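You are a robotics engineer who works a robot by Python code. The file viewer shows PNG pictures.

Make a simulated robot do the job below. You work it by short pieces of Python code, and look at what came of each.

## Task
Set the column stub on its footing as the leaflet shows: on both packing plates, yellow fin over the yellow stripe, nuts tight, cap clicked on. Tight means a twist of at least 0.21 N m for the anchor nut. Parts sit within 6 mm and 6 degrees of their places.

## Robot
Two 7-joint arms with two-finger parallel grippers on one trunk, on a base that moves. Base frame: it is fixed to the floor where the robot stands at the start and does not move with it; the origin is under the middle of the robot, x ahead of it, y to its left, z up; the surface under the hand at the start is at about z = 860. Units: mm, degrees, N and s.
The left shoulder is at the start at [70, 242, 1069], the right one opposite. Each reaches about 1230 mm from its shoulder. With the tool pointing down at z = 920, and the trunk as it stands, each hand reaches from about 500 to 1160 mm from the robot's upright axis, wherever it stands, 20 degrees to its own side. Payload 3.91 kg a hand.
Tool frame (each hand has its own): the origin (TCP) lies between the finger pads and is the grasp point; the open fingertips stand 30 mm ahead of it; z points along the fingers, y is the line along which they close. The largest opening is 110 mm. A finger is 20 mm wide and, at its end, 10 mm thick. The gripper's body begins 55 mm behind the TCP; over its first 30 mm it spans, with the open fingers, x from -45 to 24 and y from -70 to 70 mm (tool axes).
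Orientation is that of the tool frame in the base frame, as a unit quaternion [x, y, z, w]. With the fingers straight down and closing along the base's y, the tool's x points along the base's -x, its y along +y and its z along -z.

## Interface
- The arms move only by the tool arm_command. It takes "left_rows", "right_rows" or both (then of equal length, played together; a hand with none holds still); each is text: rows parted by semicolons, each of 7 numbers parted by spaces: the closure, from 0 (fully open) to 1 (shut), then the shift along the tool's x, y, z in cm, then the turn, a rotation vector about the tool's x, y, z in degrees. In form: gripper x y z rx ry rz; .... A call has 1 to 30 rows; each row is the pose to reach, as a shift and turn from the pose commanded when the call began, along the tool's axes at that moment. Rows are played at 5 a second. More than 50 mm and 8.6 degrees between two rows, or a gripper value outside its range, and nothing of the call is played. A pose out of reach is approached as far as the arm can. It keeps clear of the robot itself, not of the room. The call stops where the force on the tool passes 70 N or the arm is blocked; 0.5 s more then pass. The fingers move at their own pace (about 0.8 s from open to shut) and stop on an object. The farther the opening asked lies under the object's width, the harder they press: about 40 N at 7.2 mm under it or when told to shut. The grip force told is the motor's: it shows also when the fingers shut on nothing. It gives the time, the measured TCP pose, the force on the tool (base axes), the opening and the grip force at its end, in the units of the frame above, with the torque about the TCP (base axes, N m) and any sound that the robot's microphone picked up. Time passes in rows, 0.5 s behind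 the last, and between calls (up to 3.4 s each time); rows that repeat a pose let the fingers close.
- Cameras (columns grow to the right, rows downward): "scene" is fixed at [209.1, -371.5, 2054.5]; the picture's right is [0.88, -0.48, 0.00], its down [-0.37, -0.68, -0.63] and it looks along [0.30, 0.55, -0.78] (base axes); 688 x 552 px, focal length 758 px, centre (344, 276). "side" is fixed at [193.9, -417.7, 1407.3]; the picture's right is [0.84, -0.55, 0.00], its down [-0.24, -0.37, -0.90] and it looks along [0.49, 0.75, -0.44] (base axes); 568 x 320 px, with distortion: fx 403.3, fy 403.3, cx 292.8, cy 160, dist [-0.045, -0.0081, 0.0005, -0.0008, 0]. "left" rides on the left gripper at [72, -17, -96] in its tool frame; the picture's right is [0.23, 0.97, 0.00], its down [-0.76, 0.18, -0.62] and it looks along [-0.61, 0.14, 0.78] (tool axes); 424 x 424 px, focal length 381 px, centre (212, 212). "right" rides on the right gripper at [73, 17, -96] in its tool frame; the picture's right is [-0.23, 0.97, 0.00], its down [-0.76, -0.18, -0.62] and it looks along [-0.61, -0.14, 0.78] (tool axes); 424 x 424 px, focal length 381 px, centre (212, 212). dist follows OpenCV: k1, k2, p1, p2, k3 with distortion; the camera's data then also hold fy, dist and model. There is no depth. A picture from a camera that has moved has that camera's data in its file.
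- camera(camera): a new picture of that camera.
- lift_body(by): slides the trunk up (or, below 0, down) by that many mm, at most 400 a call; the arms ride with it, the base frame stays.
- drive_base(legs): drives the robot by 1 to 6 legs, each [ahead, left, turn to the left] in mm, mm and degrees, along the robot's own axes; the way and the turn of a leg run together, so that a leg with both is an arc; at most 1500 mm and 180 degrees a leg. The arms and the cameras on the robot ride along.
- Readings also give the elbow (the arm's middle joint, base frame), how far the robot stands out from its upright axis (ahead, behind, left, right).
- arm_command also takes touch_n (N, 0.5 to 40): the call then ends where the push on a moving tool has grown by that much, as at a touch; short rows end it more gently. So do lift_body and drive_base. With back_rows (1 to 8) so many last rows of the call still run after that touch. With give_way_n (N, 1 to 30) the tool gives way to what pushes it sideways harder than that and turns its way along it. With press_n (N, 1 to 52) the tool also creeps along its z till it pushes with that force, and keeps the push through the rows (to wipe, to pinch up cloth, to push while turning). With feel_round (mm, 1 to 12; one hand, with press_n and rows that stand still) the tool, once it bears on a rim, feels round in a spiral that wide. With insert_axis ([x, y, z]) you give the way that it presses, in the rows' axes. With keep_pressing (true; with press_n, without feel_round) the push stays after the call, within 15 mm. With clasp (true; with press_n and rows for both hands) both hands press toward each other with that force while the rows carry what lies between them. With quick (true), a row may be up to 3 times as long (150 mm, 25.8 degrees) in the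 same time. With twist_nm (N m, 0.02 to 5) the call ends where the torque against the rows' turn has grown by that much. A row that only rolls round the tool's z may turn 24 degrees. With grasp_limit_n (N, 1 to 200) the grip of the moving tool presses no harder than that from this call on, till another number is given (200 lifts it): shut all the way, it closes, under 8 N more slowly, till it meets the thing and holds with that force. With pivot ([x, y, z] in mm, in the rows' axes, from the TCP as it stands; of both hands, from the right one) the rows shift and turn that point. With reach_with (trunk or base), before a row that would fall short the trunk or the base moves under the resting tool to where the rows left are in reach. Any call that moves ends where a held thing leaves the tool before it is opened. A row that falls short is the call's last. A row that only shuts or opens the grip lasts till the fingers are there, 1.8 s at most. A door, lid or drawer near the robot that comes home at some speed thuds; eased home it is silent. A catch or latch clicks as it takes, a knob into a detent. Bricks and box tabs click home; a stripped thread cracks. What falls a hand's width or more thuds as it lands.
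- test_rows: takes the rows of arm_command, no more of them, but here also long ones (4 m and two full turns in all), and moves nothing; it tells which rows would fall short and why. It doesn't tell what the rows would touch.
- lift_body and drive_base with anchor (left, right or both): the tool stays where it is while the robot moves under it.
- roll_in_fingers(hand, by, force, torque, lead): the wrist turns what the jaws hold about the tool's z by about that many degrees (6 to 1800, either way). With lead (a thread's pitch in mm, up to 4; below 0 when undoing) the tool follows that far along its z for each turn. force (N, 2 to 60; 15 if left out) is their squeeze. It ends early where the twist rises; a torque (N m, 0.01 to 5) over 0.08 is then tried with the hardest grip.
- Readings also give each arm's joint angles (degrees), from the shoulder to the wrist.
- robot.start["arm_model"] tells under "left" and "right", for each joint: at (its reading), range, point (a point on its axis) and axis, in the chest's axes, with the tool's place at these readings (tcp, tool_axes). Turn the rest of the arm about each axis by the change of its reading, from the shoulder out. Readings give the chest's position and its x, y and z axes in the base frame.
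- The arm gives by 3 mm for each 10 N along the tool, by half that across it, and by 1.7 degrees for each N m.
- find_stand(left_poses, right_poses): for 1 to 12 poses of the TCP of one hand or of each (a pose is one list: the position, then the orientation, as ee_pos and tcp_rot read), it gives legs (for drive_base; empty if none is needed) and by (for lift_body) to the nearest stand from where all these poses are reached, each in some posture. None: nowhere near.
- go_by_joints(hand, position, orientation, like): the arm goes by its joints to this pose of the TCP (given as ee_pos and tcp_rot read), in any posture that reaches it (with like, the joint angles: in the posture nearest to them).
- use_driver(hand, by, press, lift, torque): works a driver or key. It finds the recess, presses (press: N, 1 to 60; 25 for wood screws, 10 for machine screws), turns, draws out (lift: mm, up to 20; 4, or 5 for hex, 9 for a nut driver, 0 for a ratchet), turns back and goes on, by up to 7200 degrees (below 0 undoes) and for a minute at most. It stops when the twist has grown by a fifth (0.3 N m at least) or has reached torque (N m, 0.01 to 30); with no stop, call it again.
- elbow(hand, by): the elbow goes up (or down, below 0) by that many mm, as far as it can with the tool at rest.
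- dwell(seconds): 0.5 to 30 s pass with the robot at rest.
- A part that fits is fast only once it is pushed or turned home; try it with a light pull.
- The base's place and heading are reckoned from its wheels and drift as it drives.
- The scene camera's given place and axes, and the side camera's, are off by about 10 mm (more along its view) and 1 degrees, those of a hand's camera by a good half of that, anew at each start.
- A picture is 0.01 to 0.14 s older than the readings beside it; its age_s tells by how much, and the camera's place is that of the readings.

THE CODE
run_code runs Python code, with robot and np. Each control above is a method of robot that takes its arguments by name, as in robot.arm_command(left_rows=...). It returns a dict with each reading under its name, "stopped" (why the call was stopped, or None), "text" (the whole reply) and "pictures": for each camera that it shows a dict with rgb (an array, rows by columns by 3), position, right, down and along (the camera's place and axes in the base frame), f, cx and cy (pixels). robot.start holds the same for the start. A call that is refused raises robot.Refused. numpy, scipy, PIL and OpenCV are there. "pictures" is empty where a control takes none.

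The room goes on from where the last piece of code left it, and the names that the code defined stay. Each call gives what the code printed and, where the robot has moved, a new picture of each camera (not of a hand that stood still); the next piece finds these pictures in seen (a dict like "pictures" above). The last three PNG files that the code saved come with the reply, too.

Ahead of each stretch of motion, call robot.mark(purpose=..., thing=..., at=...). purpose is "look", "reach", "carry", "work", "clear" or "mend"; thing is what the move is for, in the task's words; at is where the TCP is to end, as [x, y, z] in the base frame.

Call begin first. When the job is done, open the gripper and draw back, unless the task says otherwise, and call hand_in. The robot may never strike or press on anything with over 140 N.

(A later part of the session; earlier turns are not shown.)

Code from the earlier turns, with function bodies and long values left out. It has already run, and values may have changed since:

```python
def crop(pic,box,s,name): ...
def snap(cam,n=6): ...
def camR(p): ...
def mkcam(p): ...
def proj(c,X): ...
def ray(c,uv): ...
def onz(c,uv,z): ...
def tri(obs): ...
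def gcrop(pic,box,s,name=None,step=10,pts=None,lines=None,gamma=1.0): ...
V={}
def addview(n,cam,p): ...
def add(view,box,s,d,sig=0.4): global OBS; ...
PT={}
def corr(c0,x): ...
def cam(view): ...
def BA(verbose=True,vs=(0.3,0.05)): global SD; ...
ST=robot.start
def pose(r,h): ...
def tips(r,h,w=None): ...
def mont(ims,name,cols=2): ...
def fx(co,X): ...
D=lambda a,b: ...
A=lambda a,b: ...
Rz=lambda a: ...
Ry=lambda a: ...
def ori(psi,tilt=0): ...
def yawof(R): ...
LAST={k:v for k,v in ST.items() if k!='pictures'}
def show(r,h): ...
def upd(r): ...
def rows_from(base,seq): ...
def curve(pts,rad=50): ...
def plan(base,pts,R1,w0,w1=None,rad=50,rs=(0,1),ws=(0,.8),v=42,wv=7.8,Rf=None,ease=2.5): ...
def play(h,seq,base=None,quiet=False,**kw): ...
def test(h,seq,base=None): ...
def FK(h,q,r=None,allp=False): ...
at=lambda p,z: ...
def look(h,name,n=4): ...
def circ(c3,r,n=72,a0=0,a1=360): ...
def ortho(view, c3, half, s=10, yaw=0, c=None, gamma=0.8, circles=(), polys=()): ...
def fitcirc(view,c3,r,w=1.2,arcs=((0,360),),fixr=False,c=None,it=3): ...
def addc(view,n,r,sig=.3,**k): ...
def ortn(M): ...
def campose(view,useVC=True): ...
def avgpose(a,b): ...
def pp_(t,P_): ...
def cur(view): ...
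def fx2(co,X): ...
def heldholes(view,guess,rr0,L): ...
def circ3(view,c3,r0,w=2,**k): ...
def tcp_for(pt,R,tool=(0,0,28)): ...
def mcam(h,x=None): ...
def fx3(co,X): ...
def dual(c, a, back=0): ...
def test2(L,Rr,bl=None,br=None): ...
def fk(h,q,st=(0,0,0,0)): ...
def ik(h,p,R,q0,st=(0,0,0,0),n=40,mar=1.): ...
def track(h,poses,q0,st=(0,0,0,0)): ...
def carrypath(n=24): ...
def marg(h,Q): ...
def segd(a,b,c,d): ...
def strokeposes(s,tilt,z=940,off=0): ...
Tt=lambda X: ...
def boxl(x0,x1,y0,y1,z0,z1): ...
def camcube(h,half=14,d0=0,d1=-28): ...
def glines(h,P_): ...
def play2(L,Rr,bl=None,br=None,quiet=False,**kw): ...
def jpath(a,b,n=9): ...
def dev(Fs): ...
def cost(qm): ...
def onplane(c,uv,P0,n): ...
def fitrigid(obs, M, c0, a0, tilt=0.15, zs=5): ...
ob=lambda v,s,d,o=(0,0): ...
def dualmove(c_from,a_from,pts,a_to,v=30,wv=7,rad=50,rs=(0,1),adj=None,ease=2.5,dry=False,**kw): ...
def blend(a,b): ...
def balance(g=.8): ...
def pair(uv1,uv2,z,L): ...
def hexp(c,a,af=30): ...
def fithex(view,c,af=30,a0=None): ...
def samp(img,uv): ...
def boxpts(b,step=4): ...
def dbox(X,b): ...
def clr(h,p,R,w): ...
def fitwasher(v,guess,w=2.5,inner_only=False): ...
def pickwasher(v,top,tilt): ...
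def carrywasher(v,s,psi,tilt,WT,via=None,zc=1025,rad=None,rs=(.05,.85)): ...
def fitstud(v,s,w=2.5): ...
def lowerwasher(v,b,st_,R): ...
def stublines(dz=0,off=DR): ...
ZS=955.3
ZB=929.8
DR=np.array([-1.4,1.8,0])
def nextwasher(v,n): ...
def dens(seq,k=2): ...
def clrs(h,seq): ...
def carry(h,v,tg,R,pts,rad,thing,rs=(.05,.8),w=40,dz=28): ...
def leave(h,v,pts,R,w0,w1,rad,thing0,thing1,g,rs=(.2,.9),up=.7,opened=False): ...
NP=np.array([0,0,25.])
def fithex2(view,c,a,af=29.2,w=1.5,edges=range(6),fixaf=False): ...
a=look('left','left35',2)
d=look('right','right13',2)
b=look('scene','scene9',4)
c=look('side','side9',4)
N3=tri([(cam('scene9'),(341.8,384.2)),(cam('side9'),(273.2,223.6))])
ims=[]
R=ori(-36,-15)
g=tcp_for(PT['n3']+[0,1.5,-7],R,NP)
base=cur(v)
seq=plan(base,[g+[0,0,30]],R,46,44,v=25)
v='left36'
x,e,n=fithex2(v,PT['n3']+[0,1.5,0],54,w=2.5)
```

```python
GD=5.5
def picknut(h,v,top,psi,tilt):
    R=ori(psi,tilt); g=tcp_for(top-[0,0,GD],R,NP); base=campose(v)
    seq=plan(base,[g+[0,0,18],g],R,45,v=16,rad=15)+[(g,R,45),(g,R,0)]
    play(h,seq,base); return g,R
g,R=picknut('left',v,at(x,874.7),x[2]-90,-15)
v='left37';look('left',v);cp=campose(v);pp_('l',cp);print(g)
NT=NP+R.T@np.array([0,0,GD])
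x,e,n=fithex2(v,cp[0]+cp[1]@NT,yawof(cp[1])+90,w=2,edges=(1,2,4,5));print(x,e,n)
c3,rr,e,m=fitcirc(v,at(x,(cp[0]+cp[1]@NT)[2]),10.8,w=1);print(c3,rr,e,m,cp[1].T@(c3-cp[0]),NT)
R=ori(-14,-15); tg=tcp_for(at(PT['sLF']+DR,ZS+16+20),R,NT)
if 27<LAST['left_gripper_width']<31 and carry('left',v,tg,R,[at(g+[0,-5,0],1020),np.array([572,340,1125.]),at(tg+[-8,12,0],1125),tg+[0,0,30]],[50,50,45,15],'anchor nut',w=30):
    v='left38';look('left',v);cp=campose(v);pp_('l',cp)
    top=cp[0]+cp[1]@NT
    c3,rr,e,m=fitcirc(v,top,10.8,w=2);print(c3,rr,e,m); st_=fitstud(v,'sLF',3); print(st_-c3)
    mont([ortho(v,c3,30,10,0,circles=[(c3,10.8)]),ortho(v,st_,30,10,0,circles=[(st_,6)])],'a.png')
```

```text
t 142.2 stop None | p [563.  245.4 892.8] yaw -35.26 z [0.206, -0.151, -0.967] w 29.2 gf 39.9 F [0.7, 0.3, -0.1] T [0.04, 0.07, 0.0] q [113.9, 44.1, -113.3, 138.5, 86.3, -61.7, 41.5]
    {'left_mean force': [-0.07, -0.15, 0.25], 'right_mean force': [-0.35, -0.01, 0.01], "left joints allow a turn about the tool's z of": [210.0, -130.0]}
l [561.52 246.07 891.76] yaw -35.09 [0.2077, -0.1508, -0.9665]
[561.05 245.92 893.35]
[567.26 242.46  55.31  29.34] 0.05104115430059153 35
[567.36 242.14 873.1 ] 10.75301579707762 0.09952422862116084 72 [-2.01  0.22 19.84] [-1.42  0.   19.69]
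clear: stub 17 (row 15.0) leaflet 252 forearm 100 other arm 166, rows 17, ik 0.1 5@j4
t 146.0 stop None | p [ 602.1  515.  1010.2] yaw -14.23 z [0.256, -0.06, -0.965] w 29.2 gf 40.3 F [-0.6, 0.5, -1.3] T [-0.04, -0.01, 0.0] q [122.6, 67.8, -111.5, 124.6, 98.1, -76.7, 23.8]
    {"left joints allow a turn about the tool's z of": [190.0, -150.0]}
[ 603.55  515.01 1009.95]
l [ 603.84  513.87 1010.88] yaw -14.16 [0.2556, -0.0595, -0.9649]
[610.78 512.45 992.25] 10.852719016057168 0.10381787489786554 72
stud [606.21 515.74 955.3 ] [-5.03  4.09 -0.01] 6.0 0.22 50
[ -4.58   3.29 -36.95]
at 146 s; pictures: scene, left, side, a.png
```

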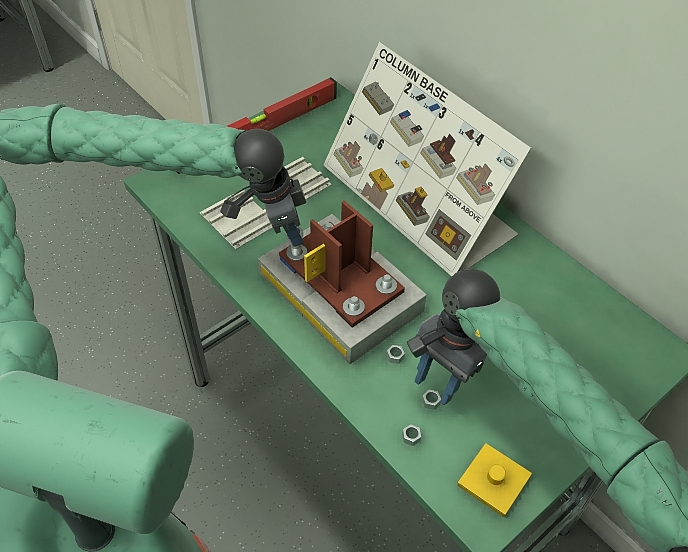

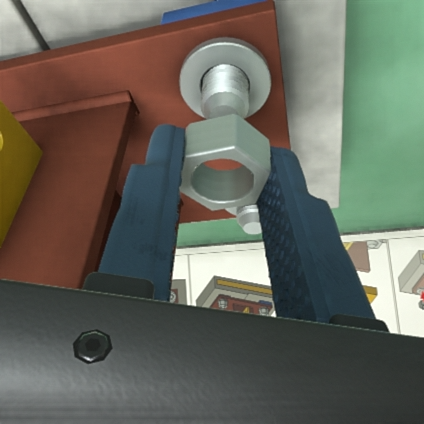

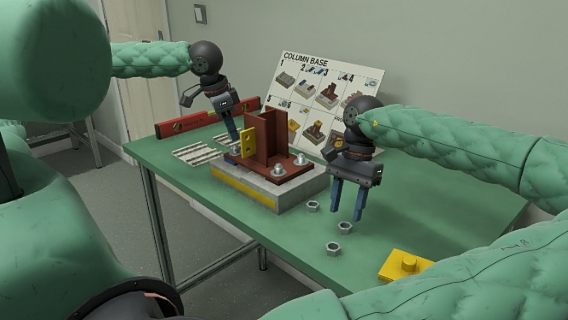

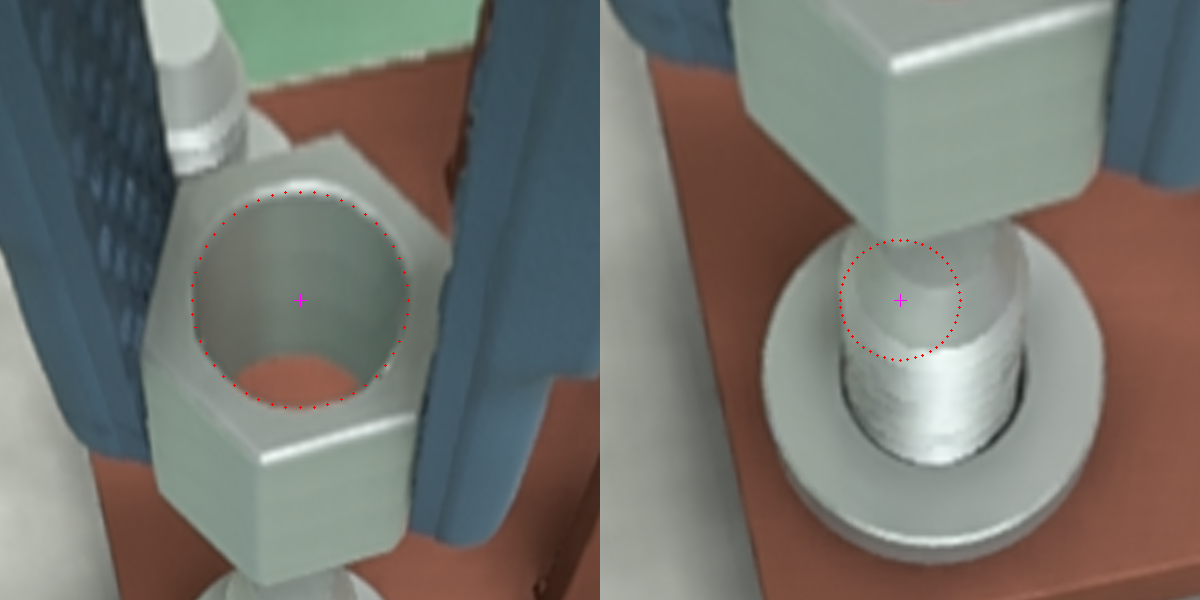

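```python
v='left38';C=cam(v)['C']
t=fitcirc(v,np.array([613.2,511.7,ZS]),6,w=1,arcs=((110,250),),fixr=True);print(t)
k=fitcirc(v,np.array([613.2,511.7,ZS-6]),10,w=1.5,arcs=((110,250),),fixr=True);print(k)
w_=fitcirc(v,np.array([613,511.7,ZB+4.7]),19.6,w=2,arcs=((60,130),(230,300)));print(w_)
t2=fitcirc(v,onz(cam(v),(253,228),ZS),6,w=1.5,fixr=True);print(t2,np.linalg.norm(t2[0]-t[0]))
look('side','side10');look('scene','scene10')
cpa=cur(v);top=cpa[0]+cpa[1]@NT
mont([ortho(v,t[0],25,12,0,circles=[(t[0],6)],gamma=1.5),ortho(v,t2[0],25,12,0,circles=[(t2[0],6)],gamma=1.5),
 gcrop(V['side10'][2],(215,115,260,160),13,gamma=.7,lines=[proj(cam('side10'),np.array([at(PT['sLF'],930),at(PT['sLF'],1000)]))]),gcrop(V['scene10'][2],(272,215,322,265),12,gamma=.7,lines=[proj(cam('scene10'),np.array([at(PT['sLF'],930),at(PT['sLF'],1000)]))])],'a.png')
```

```text
(array([613.38, 511.96, 955.3 ]), 6, np.float64(0.053614292972068434), np.int64(27))
(array([613.12, 512.13, 949.3 ]), 10, np.float64(0.08356293241008217), np.int64(23))
(array([613.11, 511.79, 934.5 ]), np.float64(19.930814671256904), np.float64(0.012980167911733176), np.int64(28))
(array([691.88, 528.53, 955.3 ]), 6, np.float64(0.11158318893559738), np.int64(64)) 80.22878302662552
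at 146 s; pictures: a.png
```

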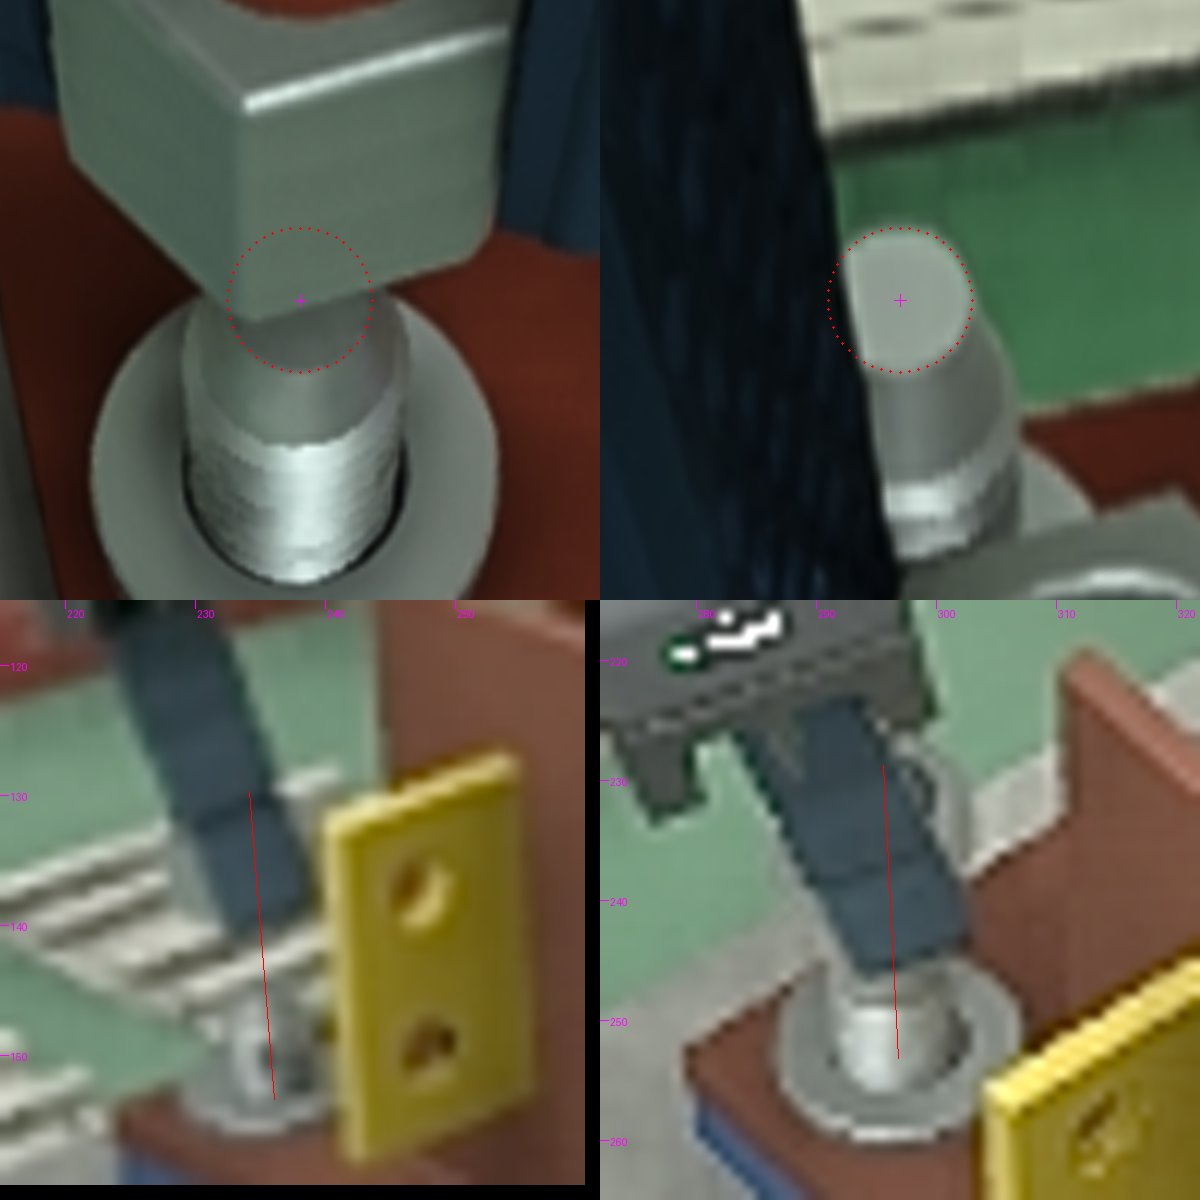

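```python
base=campose('left38'); R=ori(-14,-15)
ntop=np.array([610.5,512.45,992.5]); NT=base[1].T@(ntop-base[0]); print(NT)
def lowernut(h,v,NT,sxy,R,zend=948,touch=6):
    base=campose(v); z0=(base[0]+base[1]@NT)[2]
    zs=[z0-3,z0-7]+list(np.arange(z0-11,zend,-3.5))+[zend]
    return play(h,[(tcp_for(at(sxy,z),R,NT),R,0) for z in zs],base,touch_n=touch)
r=lowernut('left','left38',NT,[612.7,512.1],R)
v='left39';look('left',v);cp=campose(v);pp_('l',cp);top=cp[0]+cp[1]@NT;print(top)
blend('left38',v).save('a.png')
```

```text
[-1.75  0.16 19.52]
t 148.4 stop stopped in row 10 (left hand): the force on the tool changed by as much as was asked; the commanded pose now lies on the row's line, as far along as the tool got | p [603.8 512.5 982.6] yaw -13.68 z [0.244, -0.061, -0.968] w 29.2 gf 39.9 F [0.9, 1.2, -0.5] T [0.0, 0.0, -0.02] q [120.1, 67.8, -111.9, 124.9, 96.1, -75.3, 24.8]
    {"left joints allow a turn about the tool's z of": [190.0, -150.0], 'stopped in row 10 (left hand)': "the force on the tool changed by as much as was asked; the commanded pose now lies on the row's line, as far along as the tool got"}
l [604.25 514.95 982.21] yaw -13.66 [0.2451, -0.062, -0.9675]
[610.71 513.49 963.77]
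at 148 s; pictures: scene, left, side, a.png
```

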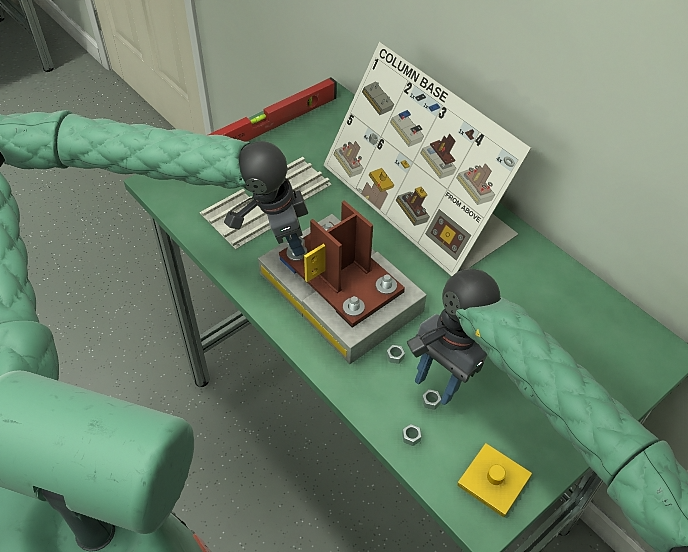

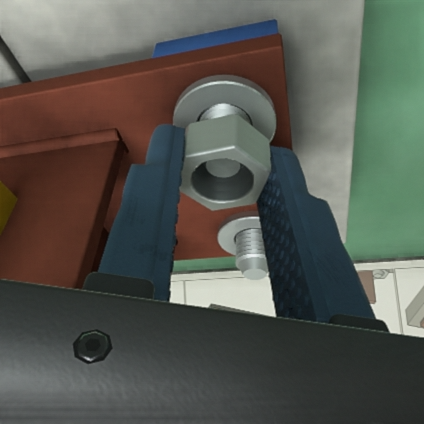

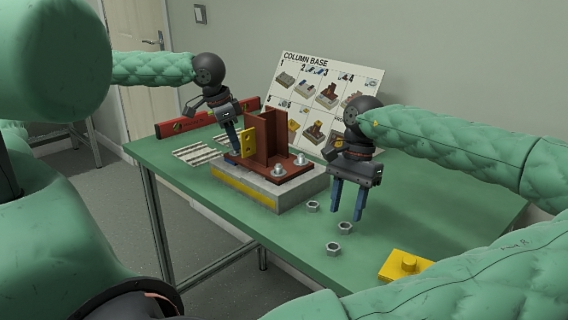

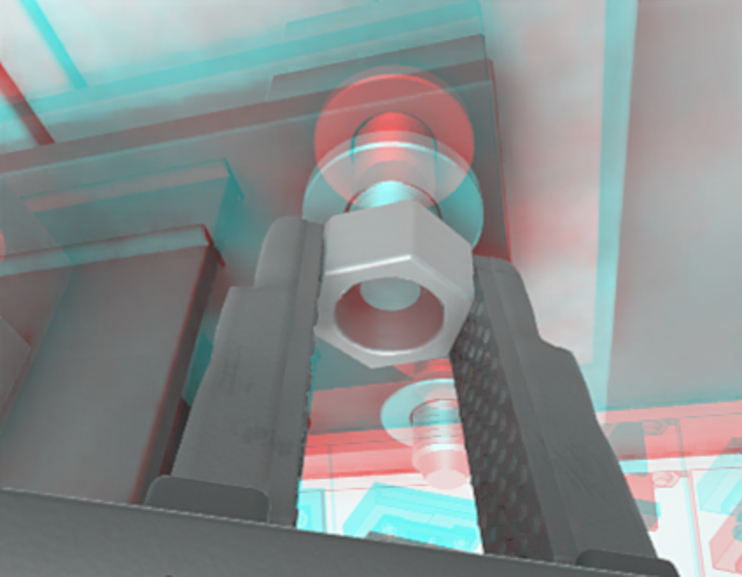

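```python
t=fitcirc(v,at(top,ZS),6,w=2,arcs=((-70,70),),fixr=True);print(t)
w_=fitcirc(v,at(top,ZB+4.7),19.8,w=2,arcs=((70,130),(230,290)));print(w_)
class Nut:
    def __init__(s,h,c,z,psi,tilt,NT): s.h=h;s.c=np.array(c[:2],float);s.z=z;s.psi=psi;s.p0=psi;s.tilt=tilt;s.NT=np.array(NT,float);s.turn=0
    def P(s,psi=None,z=None,c=None):
        R=ori(s.psi if psi is None else psi,s.tilt); return tcp_for(at(s.c if c is None else c,s.z if z is None else z),R,s.NT),R
    def arc(s,a0,a1,z0,z1,w,step,ease=2.):
        n=int(np.ceil(abs(a1-a0)/step+ease-.5)); t=np.arange(n)+.5; vel=np.minimum(1,np.minimum(t+.3,n-t+.3)/ease); f=np.cumsum(vel)/vel.sum()
        return [(*s.P(a0+(a1-a0)*x,z0+(z1-z0)*x),w) for x in f]
    def tz(s,r):
        p,R=pose(r,s.h); F=np.array(r[s.h+'_force']);T=np.array(r[s.h+'_wrist_torque']); return (T+np.cross(-R@s.NT,F))[2]
N=Nut('left',top,964.,-13.8,-14.8,NT)
base=N.P(); seq=[(*N.P(z=N.z-1.2),0)]+N.arc(N.psi,N.psi-120,N.z-1.2,N.z-2.1,0,8.2)
clrs('left',[(a,b,30) for a,b,_ in seq]); test('left',seq,base)
robot.mark(purpose='work',thing='anchor nut',at=N.P(N.psi-120,950.5)[0].tolist())
r=play('left',seq,base,twist_nm=0.45); print(N.tz(r))
if r['stopped'] is None: N.psi-=120;N.z-=2.1;N.turn+=120
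v='left40';look('left',v);cp=campose(v);pp_('l',cp);print(cp[0]+cp[1]@NT,cur(v)[0]+cur(v)[1]@NT)
blend('left39',v).save('a.png')
```

```text
(array([611.9 , 513.44, 955.3 ]), 6, np.float64(0.08519664057306953), np.int64(28))
(array([611.42, 513.17, 934.5 ]), np.float64(20.05015566395218), np.float64(0.09082264081501279), np.int64(24))
clear: stub 15 (row 4.0) leaflet 217 forearm 73 other arm 377, rows 18, ik 0.1 18@j4
every row is in reach
t 152.3 stop None | p [614.6 517.6 981.6] yaw -133.83 z [-0.185, -0.187, -0.965] w 29.2 gf 40.5 F [-7.4, -6.1, 2.9] T [0.03, 0.38, 0.02] q [110.9, 61.5, -104.4, 112.6, 115.2, -92.9, -100.7]
    {"left joints allow a turn about the tool's z of": [70.0, -280.0]}
8.330515972365657
l [613.04 517.83 980.89] yaw -133.81 [-0.1848, -0.1872, -0.9648]
[608.38 512.85 962.52] [609.16 512.74 962.87]
at 152 s; pictures: scene, left, side, a.png
```

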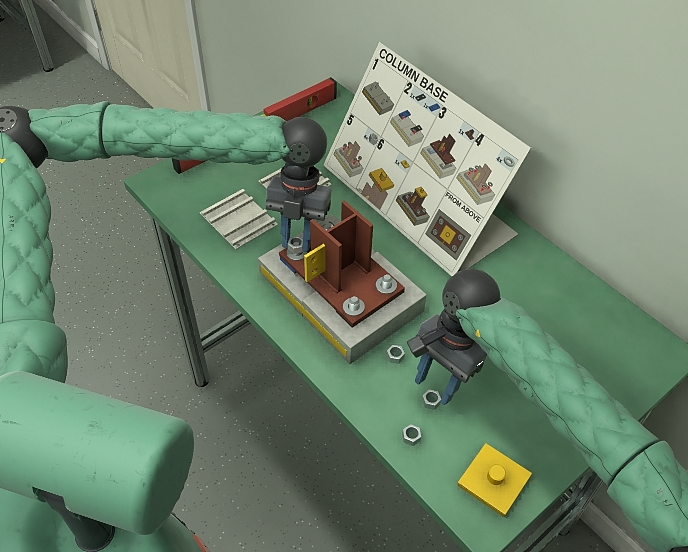

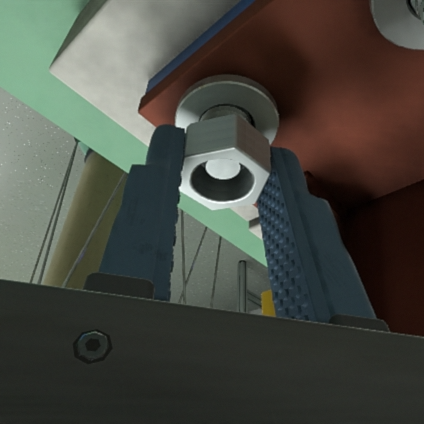

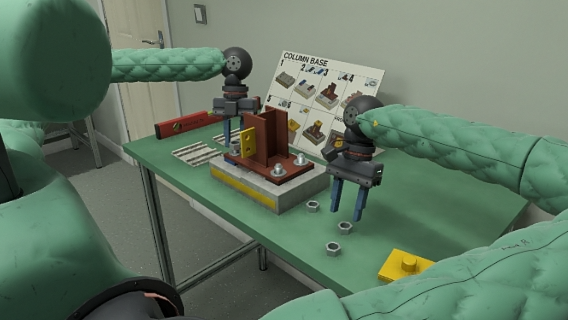

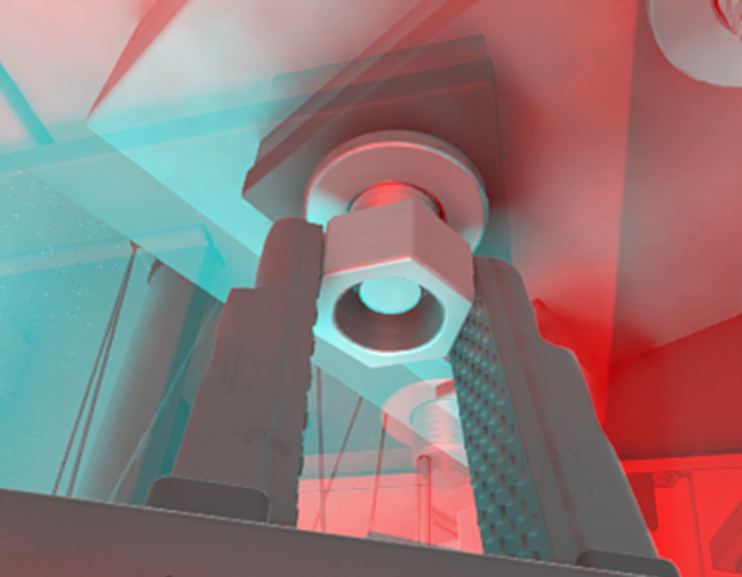

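```python
def _P(s,psi=None,z=None):
    psi=s.psi if psi is None else psi; R=ori(psi,s.tilt); f=(s.p0-psi)/120
    return tcp_for(at(s.c+s.d0*(1-f)+s.d1*f,s.z if z is None else z),R,s.NT),R
Nut.P=_P; Nut.d0=np.zeros(2); Nut.d1=np.zeros(2)
def _tz(s,r):
    p,R=pose(r,s.h); F=np.array(r[s.h+'_force']);T=np.array(r[s.h+'_wrist_torque']); return (T+np.cross(-R@s.NT/1000,F))[2]
Nut.tz=_tz
def rep(s,r,t):
    p,R=pose(r,s.h); ex=[k for k in r if k not in ST and 'mean force' not in k and 'joints allow' not in k and not k.startswith('stopped')]
    print(t,'t',r['time_s'],'turn',round(s.turn),'cmd z %.1f'%s.z,'top',p+R@s.NT,'yaw %.1f'%yawof(R),'w',r[s.h+'_gripper_width'],'F',r[s.h+'_force'],'T',r[s.h+'_wrist_torque'],'tz %.2f'%s.tz(r),r['stopped'] or '',{k:r[k] for k in ex} or '')
def back(s,dz=0,dd0=0,dd1=0,to=None):
    base=s.P(); s.d0=s.d0+dd0; s.d1=s.d1+dd1; to=s.p0 if to is None else to
    seq=[(*s.P(z=s.z+dz),42)]+s.arc(s.psi,to,s.z+dz,s.z+dz,42,17); s.psi=to; s.z+=dz
    seq+=[(*s.P(),42),(*s.P(),0)]
    r=play(s.h,seq,base,quiet=True,quick=True); rep(s,r,'back'); return r
def fwd(s,by=120,dz=-.85,step=8.2,tw=.4,dd0=0):
    base=s.P(); s.d0=s.d0+dd0; seq=s.arc(s.psi,s.psi-by,s.z,s.z+dz,0,step)
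    r=upd(robot.arm_command(**{s.h+'_rows':rows_from(base,seq)},twist_nm=tw,**({'quick':True} if step>8.5 else {})))
    f=1 if r['stopped'] is None else np.clip(((s.psi-yawof(pose(r,s.h)[1])+30)%360-30)/by,0,1)
    s.psi-=by*f; s.z+=dz*f; s.turn+=by*f; rep(s,r,'turn'); return r
def gap(v,s):
    # height of the stud tip against the nut's top, both on the nut's axis
    cp=campose(v); top=cp[0]+cp[1]@s.NT; C=cam(v)['C']; az=np.degrees(np.arctan2(*(top-C)[1::-1]))
    b=fitcirc(v,top,10.8,w=1.2,fixr=True,arcs=((az+60,az+300),)); best=None
    for dz in np.arange(-10,8,1.5):
        t=fitcirc(v,b[0]+[0,0,dz],6,w=.9,arcs=((az-70,az+70),),fixr=True)
        if t[3]>=24 and (best is None or t[2]<best[2]): best=t
    if best is None: return None
    d=best[0]-C; k=((b[0]-C)[:2]@d[:2])/(d[:2]@d[:2]); return round((C+d*k)[2]-b[0][2],2),(cp[1].T@(b[0]-cp[0])).round(2),round(best[2],2)
print(gap('left39',N),gap('left40',N))
r=back(N,dz=.6,dd1=np.array([-1.3,-1.1]));look('left','left41',2);print(gap('left41',N))
if r['stopped'] is None and 28<r['left_gripper_width']<30.5:
    r=fwd(N,dz=-1.8);look('left','left42',2);print(gap('left42',N))
    mont([blend('left39','left41'),blend('left40','left42')],'a.png')
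```

```text
(np.float64(-7.42), array([-1.74,  0.23, 19.52]), np.float64(0.04)) (np.float64(-6.52), array([-1.88,  0.02, 19.56]), np.float64(0.01))
back t 154.9 turn 120 cmd z 962.5 top [610.71 513.27 962.58] yaw -13.7 w 29.2 F [1.5, 1.0, -0.3] T [0.04, 0.0, 0.02] tz 0.01  
(np.float64(-6.55), array([-2.85,  0.36, 19.81]), np.float64(0.04))
turn t 158.7 turn 240 cmd z 960.7 top [609.07 512.7  960.9 ] yaw -134.1 w 29.2 F [-2.5, 1.1, 3.3] T [0.03, 0.0, 0.01] tz 0.03  
(np.float64(-5.63), array([-2.88,  0.13, 19.82]), np.float64(0.01))
at 159 s; pictures: scene, side, a.png
```

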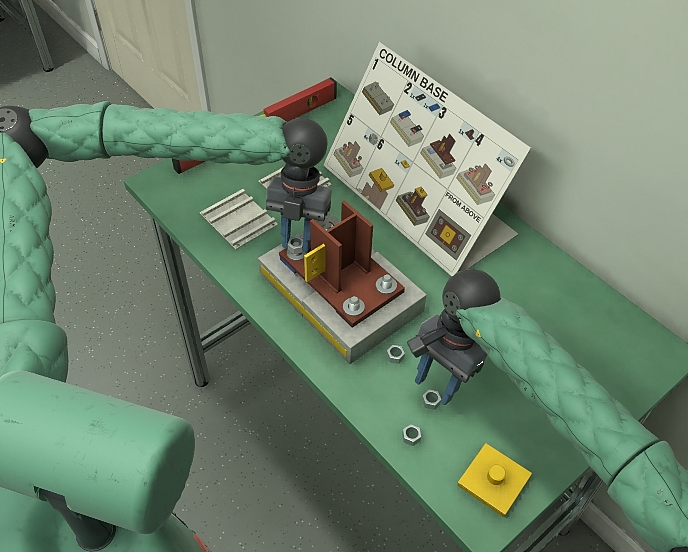

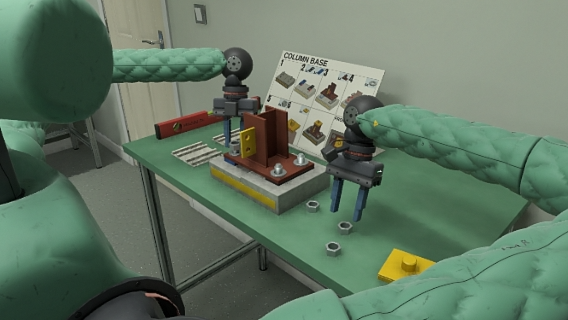

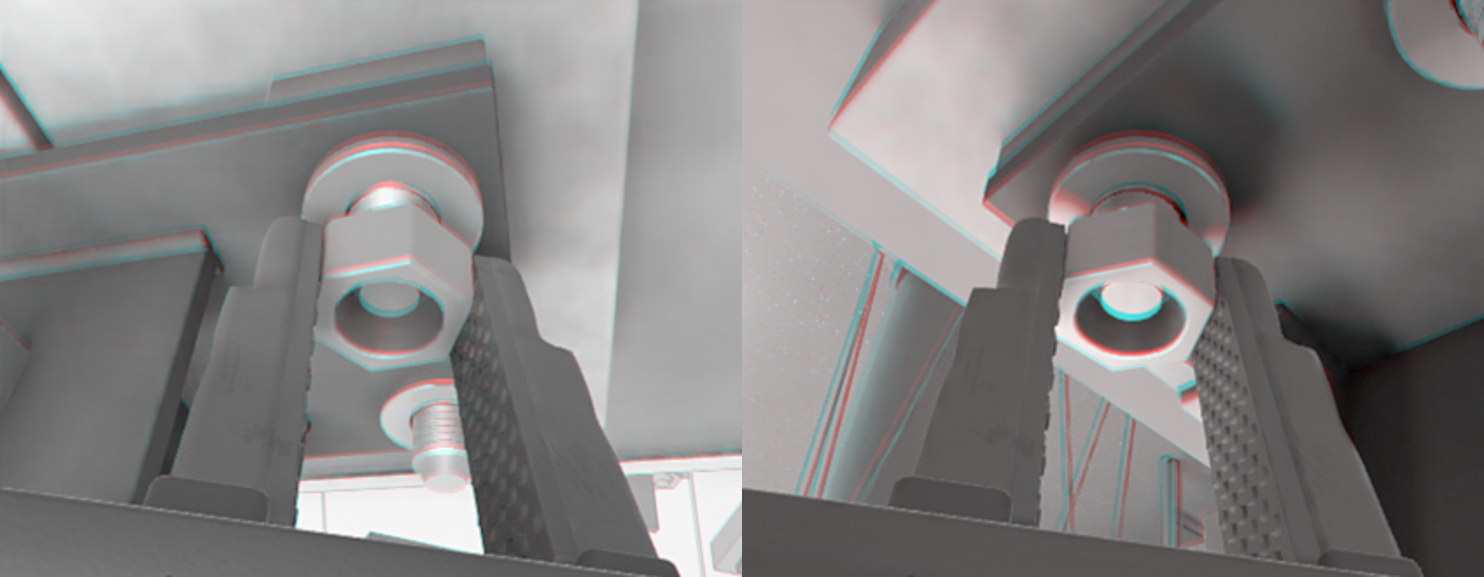

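```python
def run(s,n,first_dz=0,step=13,stopgap=2.2):
    for i in range(n):
        F=np.array(LAST[s.h+'_force'])
        r=back(s,dz=first_dz if i==0 else 0,dd1=np.clip(F[:2]/6.7*.5,-1,1))
        if r['stopped'] or not 28<r[s.h+'_gripper_width']<30.5: return False
        F=np.array(r[s.h+'_force'])
        r=fwd(s,dz=-2.5/3,step=step,tw=.3,dd0=np.clip(F[:2]/6.7*.4,-1,1))
        look(s.h,'tmp',2); g=gap('tmp',s); print('     gap',g)
        if r['stopped']: return False
        if g and g[0]>stopgap and g[2]<.08: break
    return True
N.NT=N.NT  # unchanged pivot
run(N,9,first_dz=1.0)
look('left','left43');gcrop(V['left43'][2],(140,70,310,240),6,'a.png',gamma=.6)
```

```text
back t 161.6 turn 240 cmd z 961.7 top [611.31 512.84 961.18] yaw -13.6 w 29.2 F [1.1, -0.8, -0.8] T [0.0, -0.05, -0.01] tz -0.01  
turn t 164.1 turn 360 cmd z 960.9 top [608.03 511.81 960.11] yaw -133.6 w 29.2 F [2.0, -3.0, -0.9] T [0.16, 0.17, 0.02] tz -0.00  
     gap (np.float64(-4.77), array([-2.59,  0.12, 19.75]), np.float64(0.04))
back t 167.7 turn 360 cmd z 960.9 top [610.77 511.31 961.79] yaw -13.8 w 29.2 F [0.9, 3.1, 2.0] T [-0.01, 0.01, 0.02] tz -0.00  
turn t 170.3 turn 480 cmd z 960.0 top [609.49 511.94 959.48] yaw -133.7 w 29.2 F [-1.9, 0.0, -1.1] T [0.04, -0.02, 0.02] tz 0.03  
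     gap (np.float64(-3.99), array([-2.13,  0.15, 19.62]), np.float64(0.01))
back t 173.5 turn 480 cmd z 960.0 top [611.26 512.74 960.19] yaw -13.7 w 29.2 F [-0.3, -1.1, 0.1] T [-0.11, -0.01, -0.02] tz -0.01  
turn t 176.1 turn 600 cmd z 959.2 top [609.01 511.21 959.38] yaw -134.0 w 29.2 F [1.2, 1.8, 0.1] T [0.17, 0.23, 0.05] tz 0.05  
     gap (np.float64(-3.09), array([-2.66,  0.18, 19.76]), np.float64(0.0))
back t 179.6 turn 600 cmd z 959.2 top [611.08 512.08 958.27] yaw -13.7 w 29.2 F [-3.6, 3.9, -0.3] T [-0.05, -0.15, -0.01] tz -0.03  
turn t 182.2 turn 720 cmd z 958.4 top [610.88 512.19 958.  ] yaw -133.9 w 29.2 F [-0.9, 4.0, 0.0] T [0.1, -0.04, 0.02] tz 0.04  
     gap (np.float64(-2.26), array([-2.77,  0.11, 19.79]), np.float64(0.0))
back t 185.1 turn 720 cmd z 958.4 top [612.46 512.22 958.09] yaw -13.6 w 29.1 F [1.1, 2.9, -0.2] T [0.07, -0.03, -0.03] tz -0.05  
turn t 187.8 turn 840 cmd z 957.5 top [608.86 512.31 957.5 ] yaw -134.2 w 29.5 F [-0.6, 3.9, 0.1] T [0.12, 0.03, 0.02] tz 0.04  
     gap (np.float64(-1.52), array([-2.11,  0.01, 19.62]), np.float64(0.04))
back t 190.8 turn 840 cmd z 957.5 top [610.82 513.41 957.88] yaw -13.7 w 29.5 F [-1.8, 2.6, 0.9] T [0.0, -0.01, -0.03] tz -0.04  
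turn t 193.3 turn 960 cmd z 956.7 top [610.11 511.51 956.49] yaw -133.9 w 29.5 F [4.9, 4.9, -0.7] T [0.23, 0.18, 0.03] tz 0.03  
     gap (np.float64(-0.75), array([-2.94,  0.06, 19.84]), np.float64(0.0))
back t 197.2 turn 960 cmd z 956.7 top [611.58 512.79 957.27] yaw -13.6 w 29.4 F [0.3, 2.2, -0.2] T [0.08, -0.02, 0.07] tz 0.06  
turn t 199.7 turn 1080 cmd z 955.9 top [609.52 512.2  956.51] yaw -134.0 w 29.3 F [0.3, -1.4, 1.2] T [0.09, -0.02, -0.02] tz -0.03  
     gap (np.float64(-0.05), array([-1.81, -0.06, 19.54]), np.float64(0.04))
back t 203.1 turn 1080 cmd z 955.9 top [611.86 513.11 955.89] yaw -13.7 w 29.3 F [1.0, 1.8, 2.6] T [-0.13, 0.03, 0.0] tz -0.01  
turn t 205.7 turn 1200 cmd z 955.0 top [609.02 511.94 954.73] yaw -134.0 w 29.3 F [-0.7, -0.4, 1.5] T [0.07, 0.01, 0.03] tz 0.03  
     gap (np.float64(0.8), array([-1.6 , -0.08, 19.48]), np.float64(0.01))
back t 208.8 turn 1200 cmd z 955.0 top [610.69 512.75 955.26] yaw -13.7 w 29.3 F [1.0, 2.7, -0.7] T [-0.19, 0.12, 0.03] tz 0.01  
turn t 211.4 turn 1320 cmd z 954.2 top [610.   511.52 955.09] yaw -134.2 w 29.3 F [-0.9, 2.4, 0.3] T [0.06, -0.03, 0.02] tz 0.04  
     gap (np.float64(1.9), array([-2.04,  0.02, 19.6 ]), np.float64(0.04))
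at 211 s; pictures: scene, left, side, a.png
```

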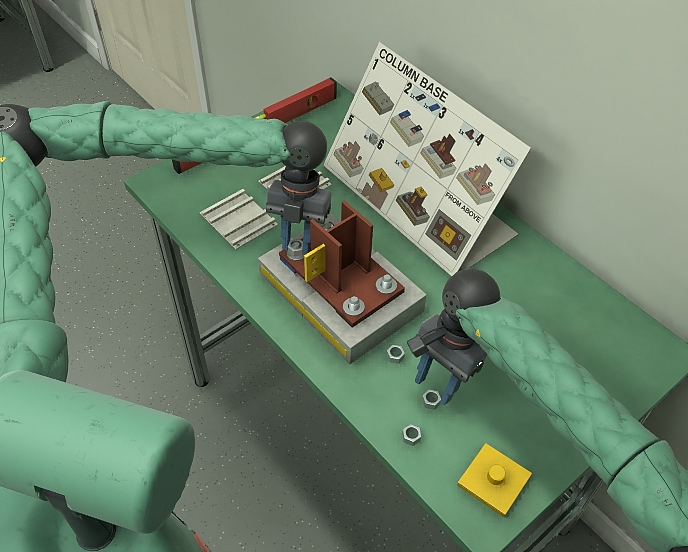

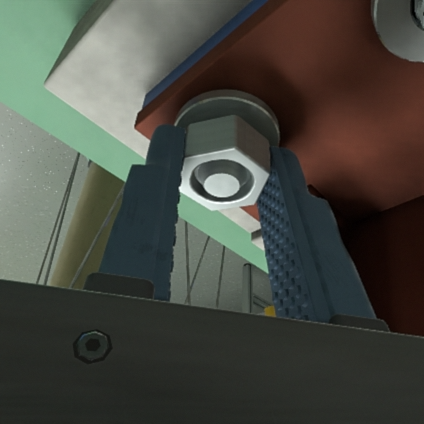

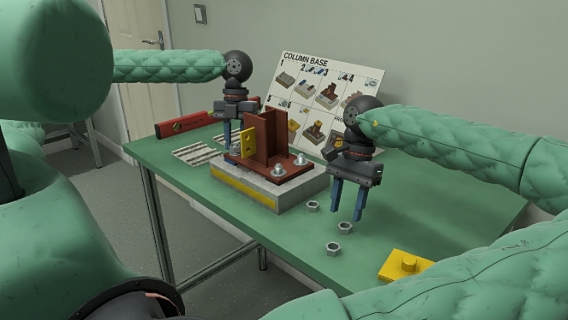

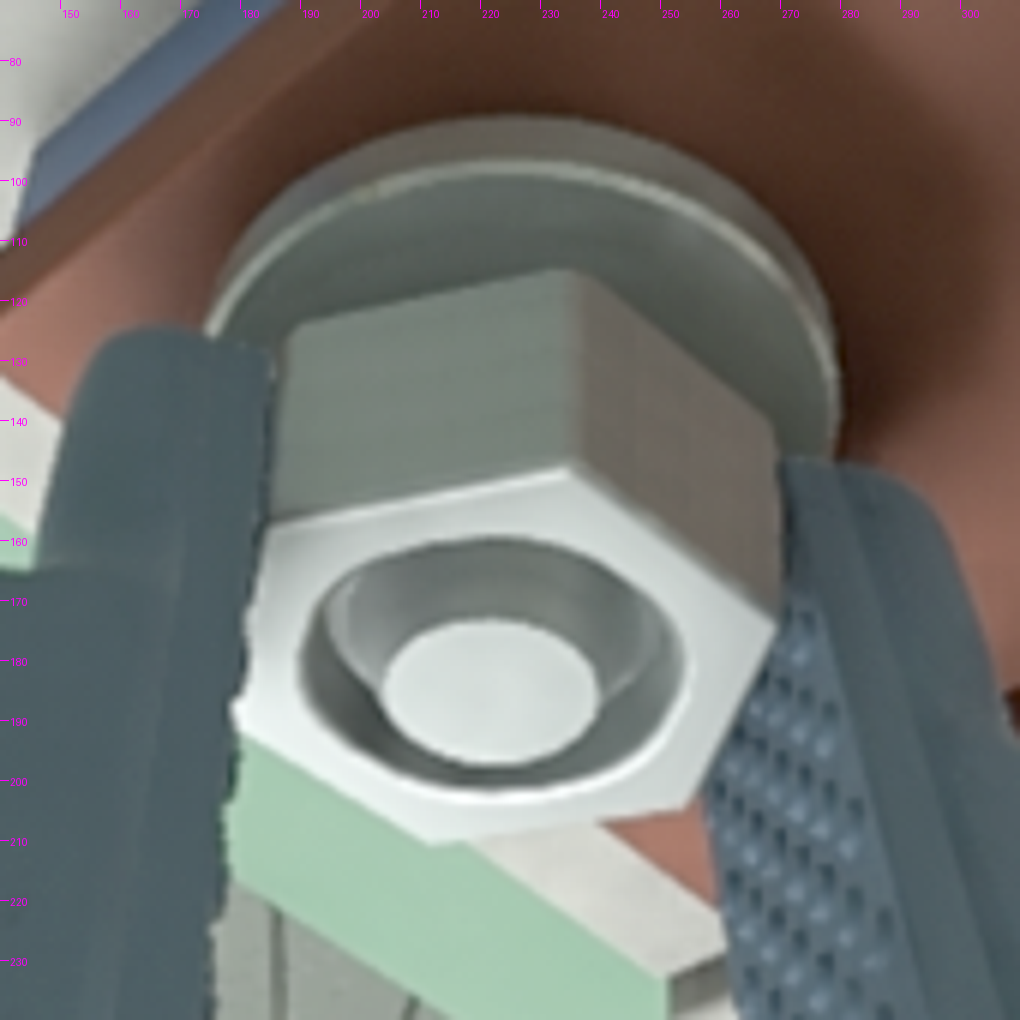

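```python
def wgap(v,s,arc=55):
    cp=campose(v); top=cp[0]+cp[1]@s.NT; C=cam(v)['C']; az=np.degrees(np.arctan2(*(top-C)[1::-1]))
    b=fitcirc(v,top,10.8,w=1.2,fixr=True,arcs=((az+60,az+300),))[0]; return b,C,az
b,C,az=wgap('left43',N); c=cam('left43')
tcn=onz(c,(235,147.4),b[2]); d=ray(c,(234.7,114.6)); k=((tcn-C)[:2]@d[:2])/(d[:2]@d[:2]); print('corner r',np.linalg.norm(tcn-b),'height',b[2]-(C+d*k)[2])
for uv in[(226,96.3),(226,89)]:
    d=ray(c,uv); ks=np.linspace(80,200,6000); X=C+ks[:,None]*d; i=np.argmax(np.linalg.norm((X-b)[:,:2],axis=1)<20); print(b[2]-X[i,2])
```

```text
corner r 16.51746412219146 height 15.812163215098394
20.179020749467213
24.218910908479074
at 211 s; pictures: none, as the robot has not moved
```

```python
ok=run(N,3,stopgap=4.2)
def seat(s,n=3,step=6.5,tw=.2):
    for i in range(n):
        F=np.array(LAST[s.h+'_force'])
        r=back(s,dd1=np.clip(F[:2]/6.7*.4,-1,1))
        if r['stopped'] or not 28<r[s.h+'_gripper_width']<30.5: return False
        F=np.array(r[s.h+'_force'])
        r=fwd(s,dz=-2.5/3,step=step,tw=tw,dd0=np.clip(F[:2]/6.7*.4,-1,1))
        look(s.h,'tmp',2); print('     gap',gap('tmp',s))
        if r['stopped'] or s.tz(r)>.15: return True
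if ok: print(seat(N))
look('left','left44');gcrop(V['left44'][2],(140,70,310,240),5,'a.png',gamma=.6); print(LAST['text'])
```

```text
back t 214.7 turn 1320 cmd z 954.2 top [611.22 512.72 955.58] yaw -13.6 w 29.3 F [-1.3, -1.4, 3.0] T [0.06, 0.01, 0.0] tz 0.01  
turn t 217.2 turn 1440 cmd z 953.4 top [609.31 511.82 955.71] yaw -133.8 w 29.3 F [-2.4, -0.9, 2.0] T [0.27, 0.19, 0.03] tz 0.04  
     gap (np.float64(2.56), array([-1.19, -0.12, 19.37]), np.float64(0.04))
back t 220.1 turn 1440 cmd z 953.4 top [610.85 512.75 954.09] yaw -13.9 w 29.1 F [-1.9, -0.9, 0.5] T [0.12, -0.1, 0.0] tz 0.01  
turn t 222.7 turn 1560 cmd z 952.5 top [610.19 512.6  952.62] yaw -133.7 w 29.3 F [-1.0, 0.0, 0.1] T [-0.09, 0.25, 0.05] tz 0.06  
     gap (np.float64(-3.71), array([-1.89, -0.  , 19.56]), np.float64(0.14))
back t 226.0 turn 1560 cmd z 952.5 top [611.42 512.23 952.78] yaw -13.5 w 29.3 F [-1.4, 0.5, 0.0] T [0.0, -0.02, 0.05] tz 0.05  
turn t 228.5 turn 1680 cmd z 951.7 top [609.59 511.9  952.12] yaw -133.7 w 29.3 F [1.3, -3.8, -0.1] T [0.15, 0.05, 0.06] tz 0.04  
     gap (np.float64(-10.24), array([-1.89,  0.09, 19.56]), np.float64(0.15))
back t 231.7 turn 1680 cmd z 951.7 top [610.55 512.38 951.09] yaw -13.6 w 29.3 F [-0.5, 1.1, -0.5] T [0.05, 0.0, 0.04] tz 0.03  
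turn t 236.0 turn 1800 cmd z 950.9 top [609.18 511.71 952.62] yaw -133.8 w 29.3 F [-1.8, -2.6, 0.2] T [0.16, 0.0, 0.13] tz 0.13  
     gap (np.float64(4.79), array([-1.75, -0.04, 19.52]), np.float64(0.12))
back t 239.1 turn 1800 cmd z 950.9 top [611.58 514.32 951.51] yaw -13.8 w 29.3 F [-0.9, 0.8, -0.6] T [0.07, 0.03, 0.02] tz 0.02  
turn t 240.2 turn 1808 cmd z 950.8 top [610.76 513.08 951.69] yaw -21.6 w 29.3 F [0.9, -3.0, 0.1] T [0.24, 0.03, -0.34] tz -0.32 stopped in row 3 (left hand): the torque grew by the amount asked; the commanded pose is now the measured one 
     gap (np.float64(0.09), array([-2.31,  0.05, 19.67]), np.float64(0.23))
True
time_s: 240.2
left_ee_pos: [604.5, 515.5, 970.1]
left_tcp_rot: [0.185, 0.974, -0.027, 0.127]
left_force: [0.9, -3.0, 0.1]
left_wrist_torque: [0.24, 0.03, -0.34]
left_gripper_width: 29.3
left_finger_force: 40.1
left_joint angles: [121.5, 68.0, -115.1, 124.5, 97.8, -72.7, 15.6]
left_elbow: [126.2, 797.1, 1171.5]
right_ee_pos: [699.0, 147.4, 932.1]
right_tcp_rot: [-0.15, 0.979, -0.022, -0.133]
right_force: [0.5, 0.0, 0.7]
right_wrist_torque: [0.02, 0.0, -0.01]
right_gripper_width: 47.0
right_finger_force: 0.1
right_joint angles: [100.2, 36.6, -95.9, 113.8, -67.9, 90.6, -104.1]
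right_elbow: [731.4, -340.7, 1142.4]
left joints allow a turn about the tool's z of: [180.0, -150.0]
trunk travel left (down, up): [-513.0, 427.0]
robot x, y, heading: [79.5, 18.8, 17.0]
stands out: [742.0, 270.0, 824.0, 614.0]
chest position: [86.7, 20.3, 1066.1]
chest axes: [[0.9554, 0.2952, -0.0086], [-0.2953, 0.9554, -0.0019], [0.0077, 0.0044, 1.0]]
stopped in row 3 (left hand): the torque grew by the amount asked; the commanded pose is now the measured one
at 240 s; pictures: scene, left, side, a.png
```

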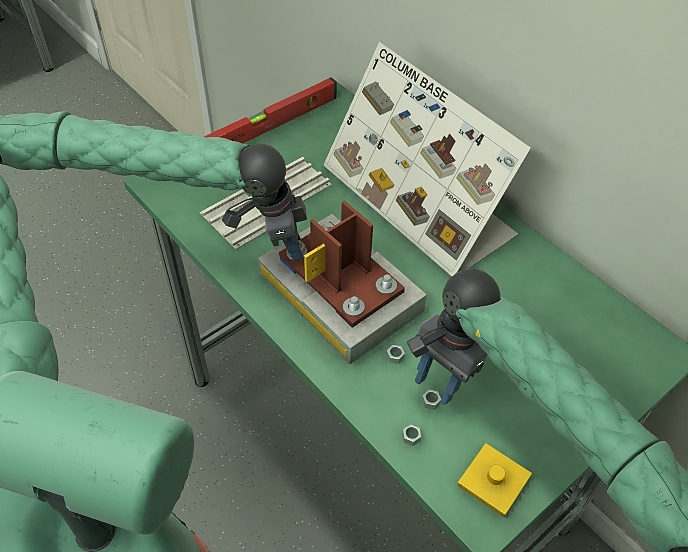

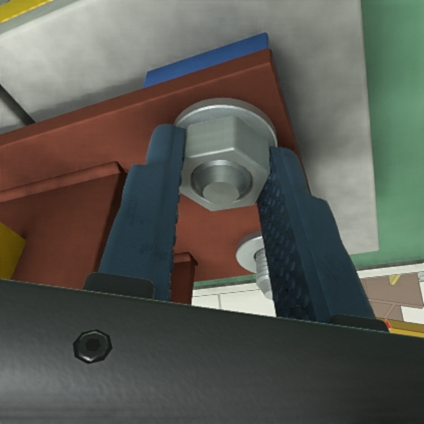

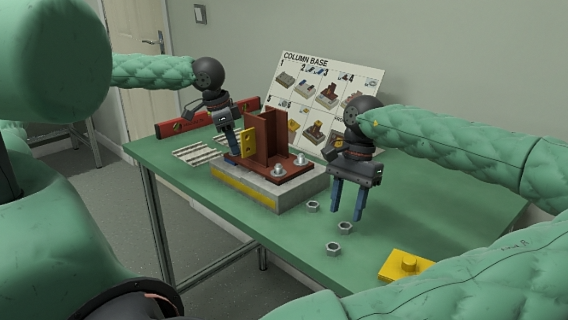

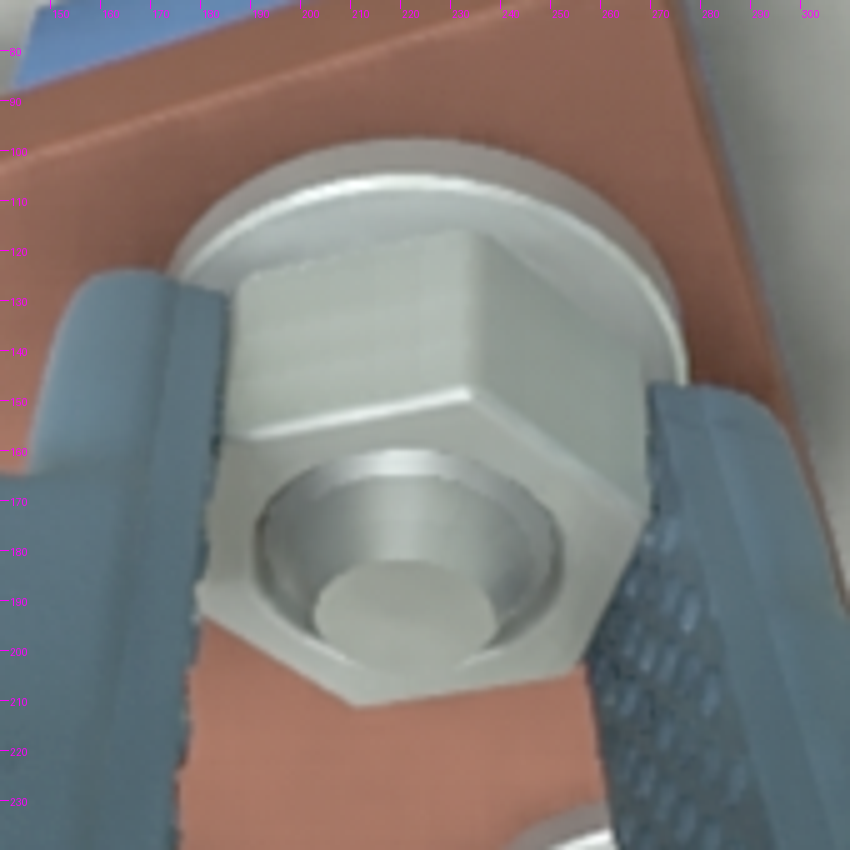

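```python
def nudge(s,by,tw=None):
    base=s.P(); n=max(2,int(np.ceil(by/.8))); seq=[(*s.P(s.psi-by*(i+1)/n),0) for i in range(n)]; seq+=[seq[-1]]
    r=upd(robot.arm_command(**{s.h+'_rows':rows_from(base,seq)},**({'twist_nm':tw} if tw else {})))
    s.psi-=by; s.turn+=by; rep(s,r,'nudge'); return s.tz(r)
t=nudge(N,1.5)
```

```text
nudge t 240.9 turn 1809 cmd z 950.8 top [610.71 513.02 951.68] yaw -22.0 w 29.3 F [0.8, -5.4, 0.2] T [0.2, -0.05, 0.27] tz 0.30
at 241 s; pictures: scene, side
```

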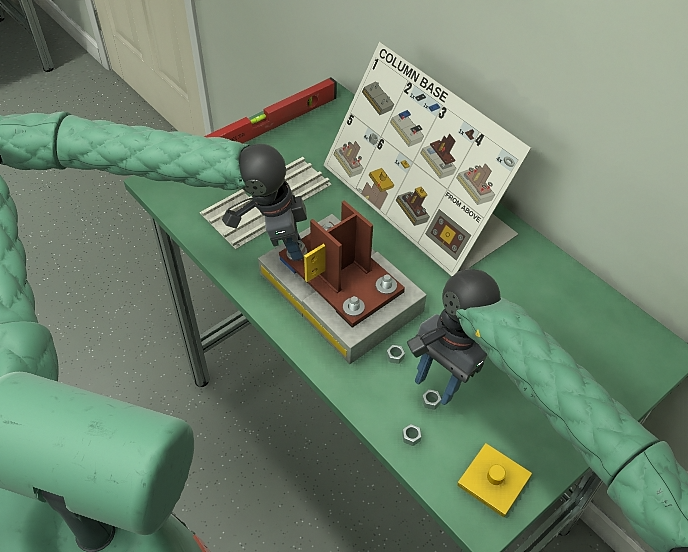

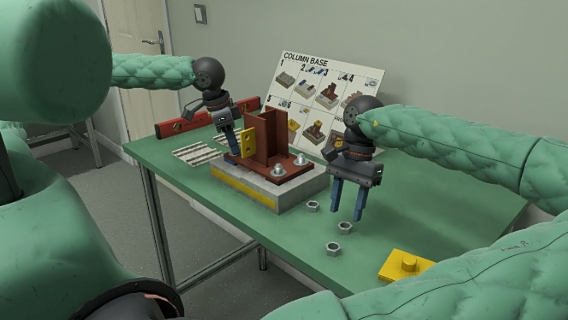

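```python
t=nudge(N,4,tw=.3)
look('left','left45');blend('left44','left45').save('a.png')
```

```text
nudge t 243.4 turn 1813 cmd z 950.8 top [610.71 512.96 951.68] yaw -26.2 w 29.3 F [0.5, 1.3, -0.4] T [-0.28, 0.25, 0.5] tz 0.49
at 243 s; pictures: scene, left, side, a.png
```

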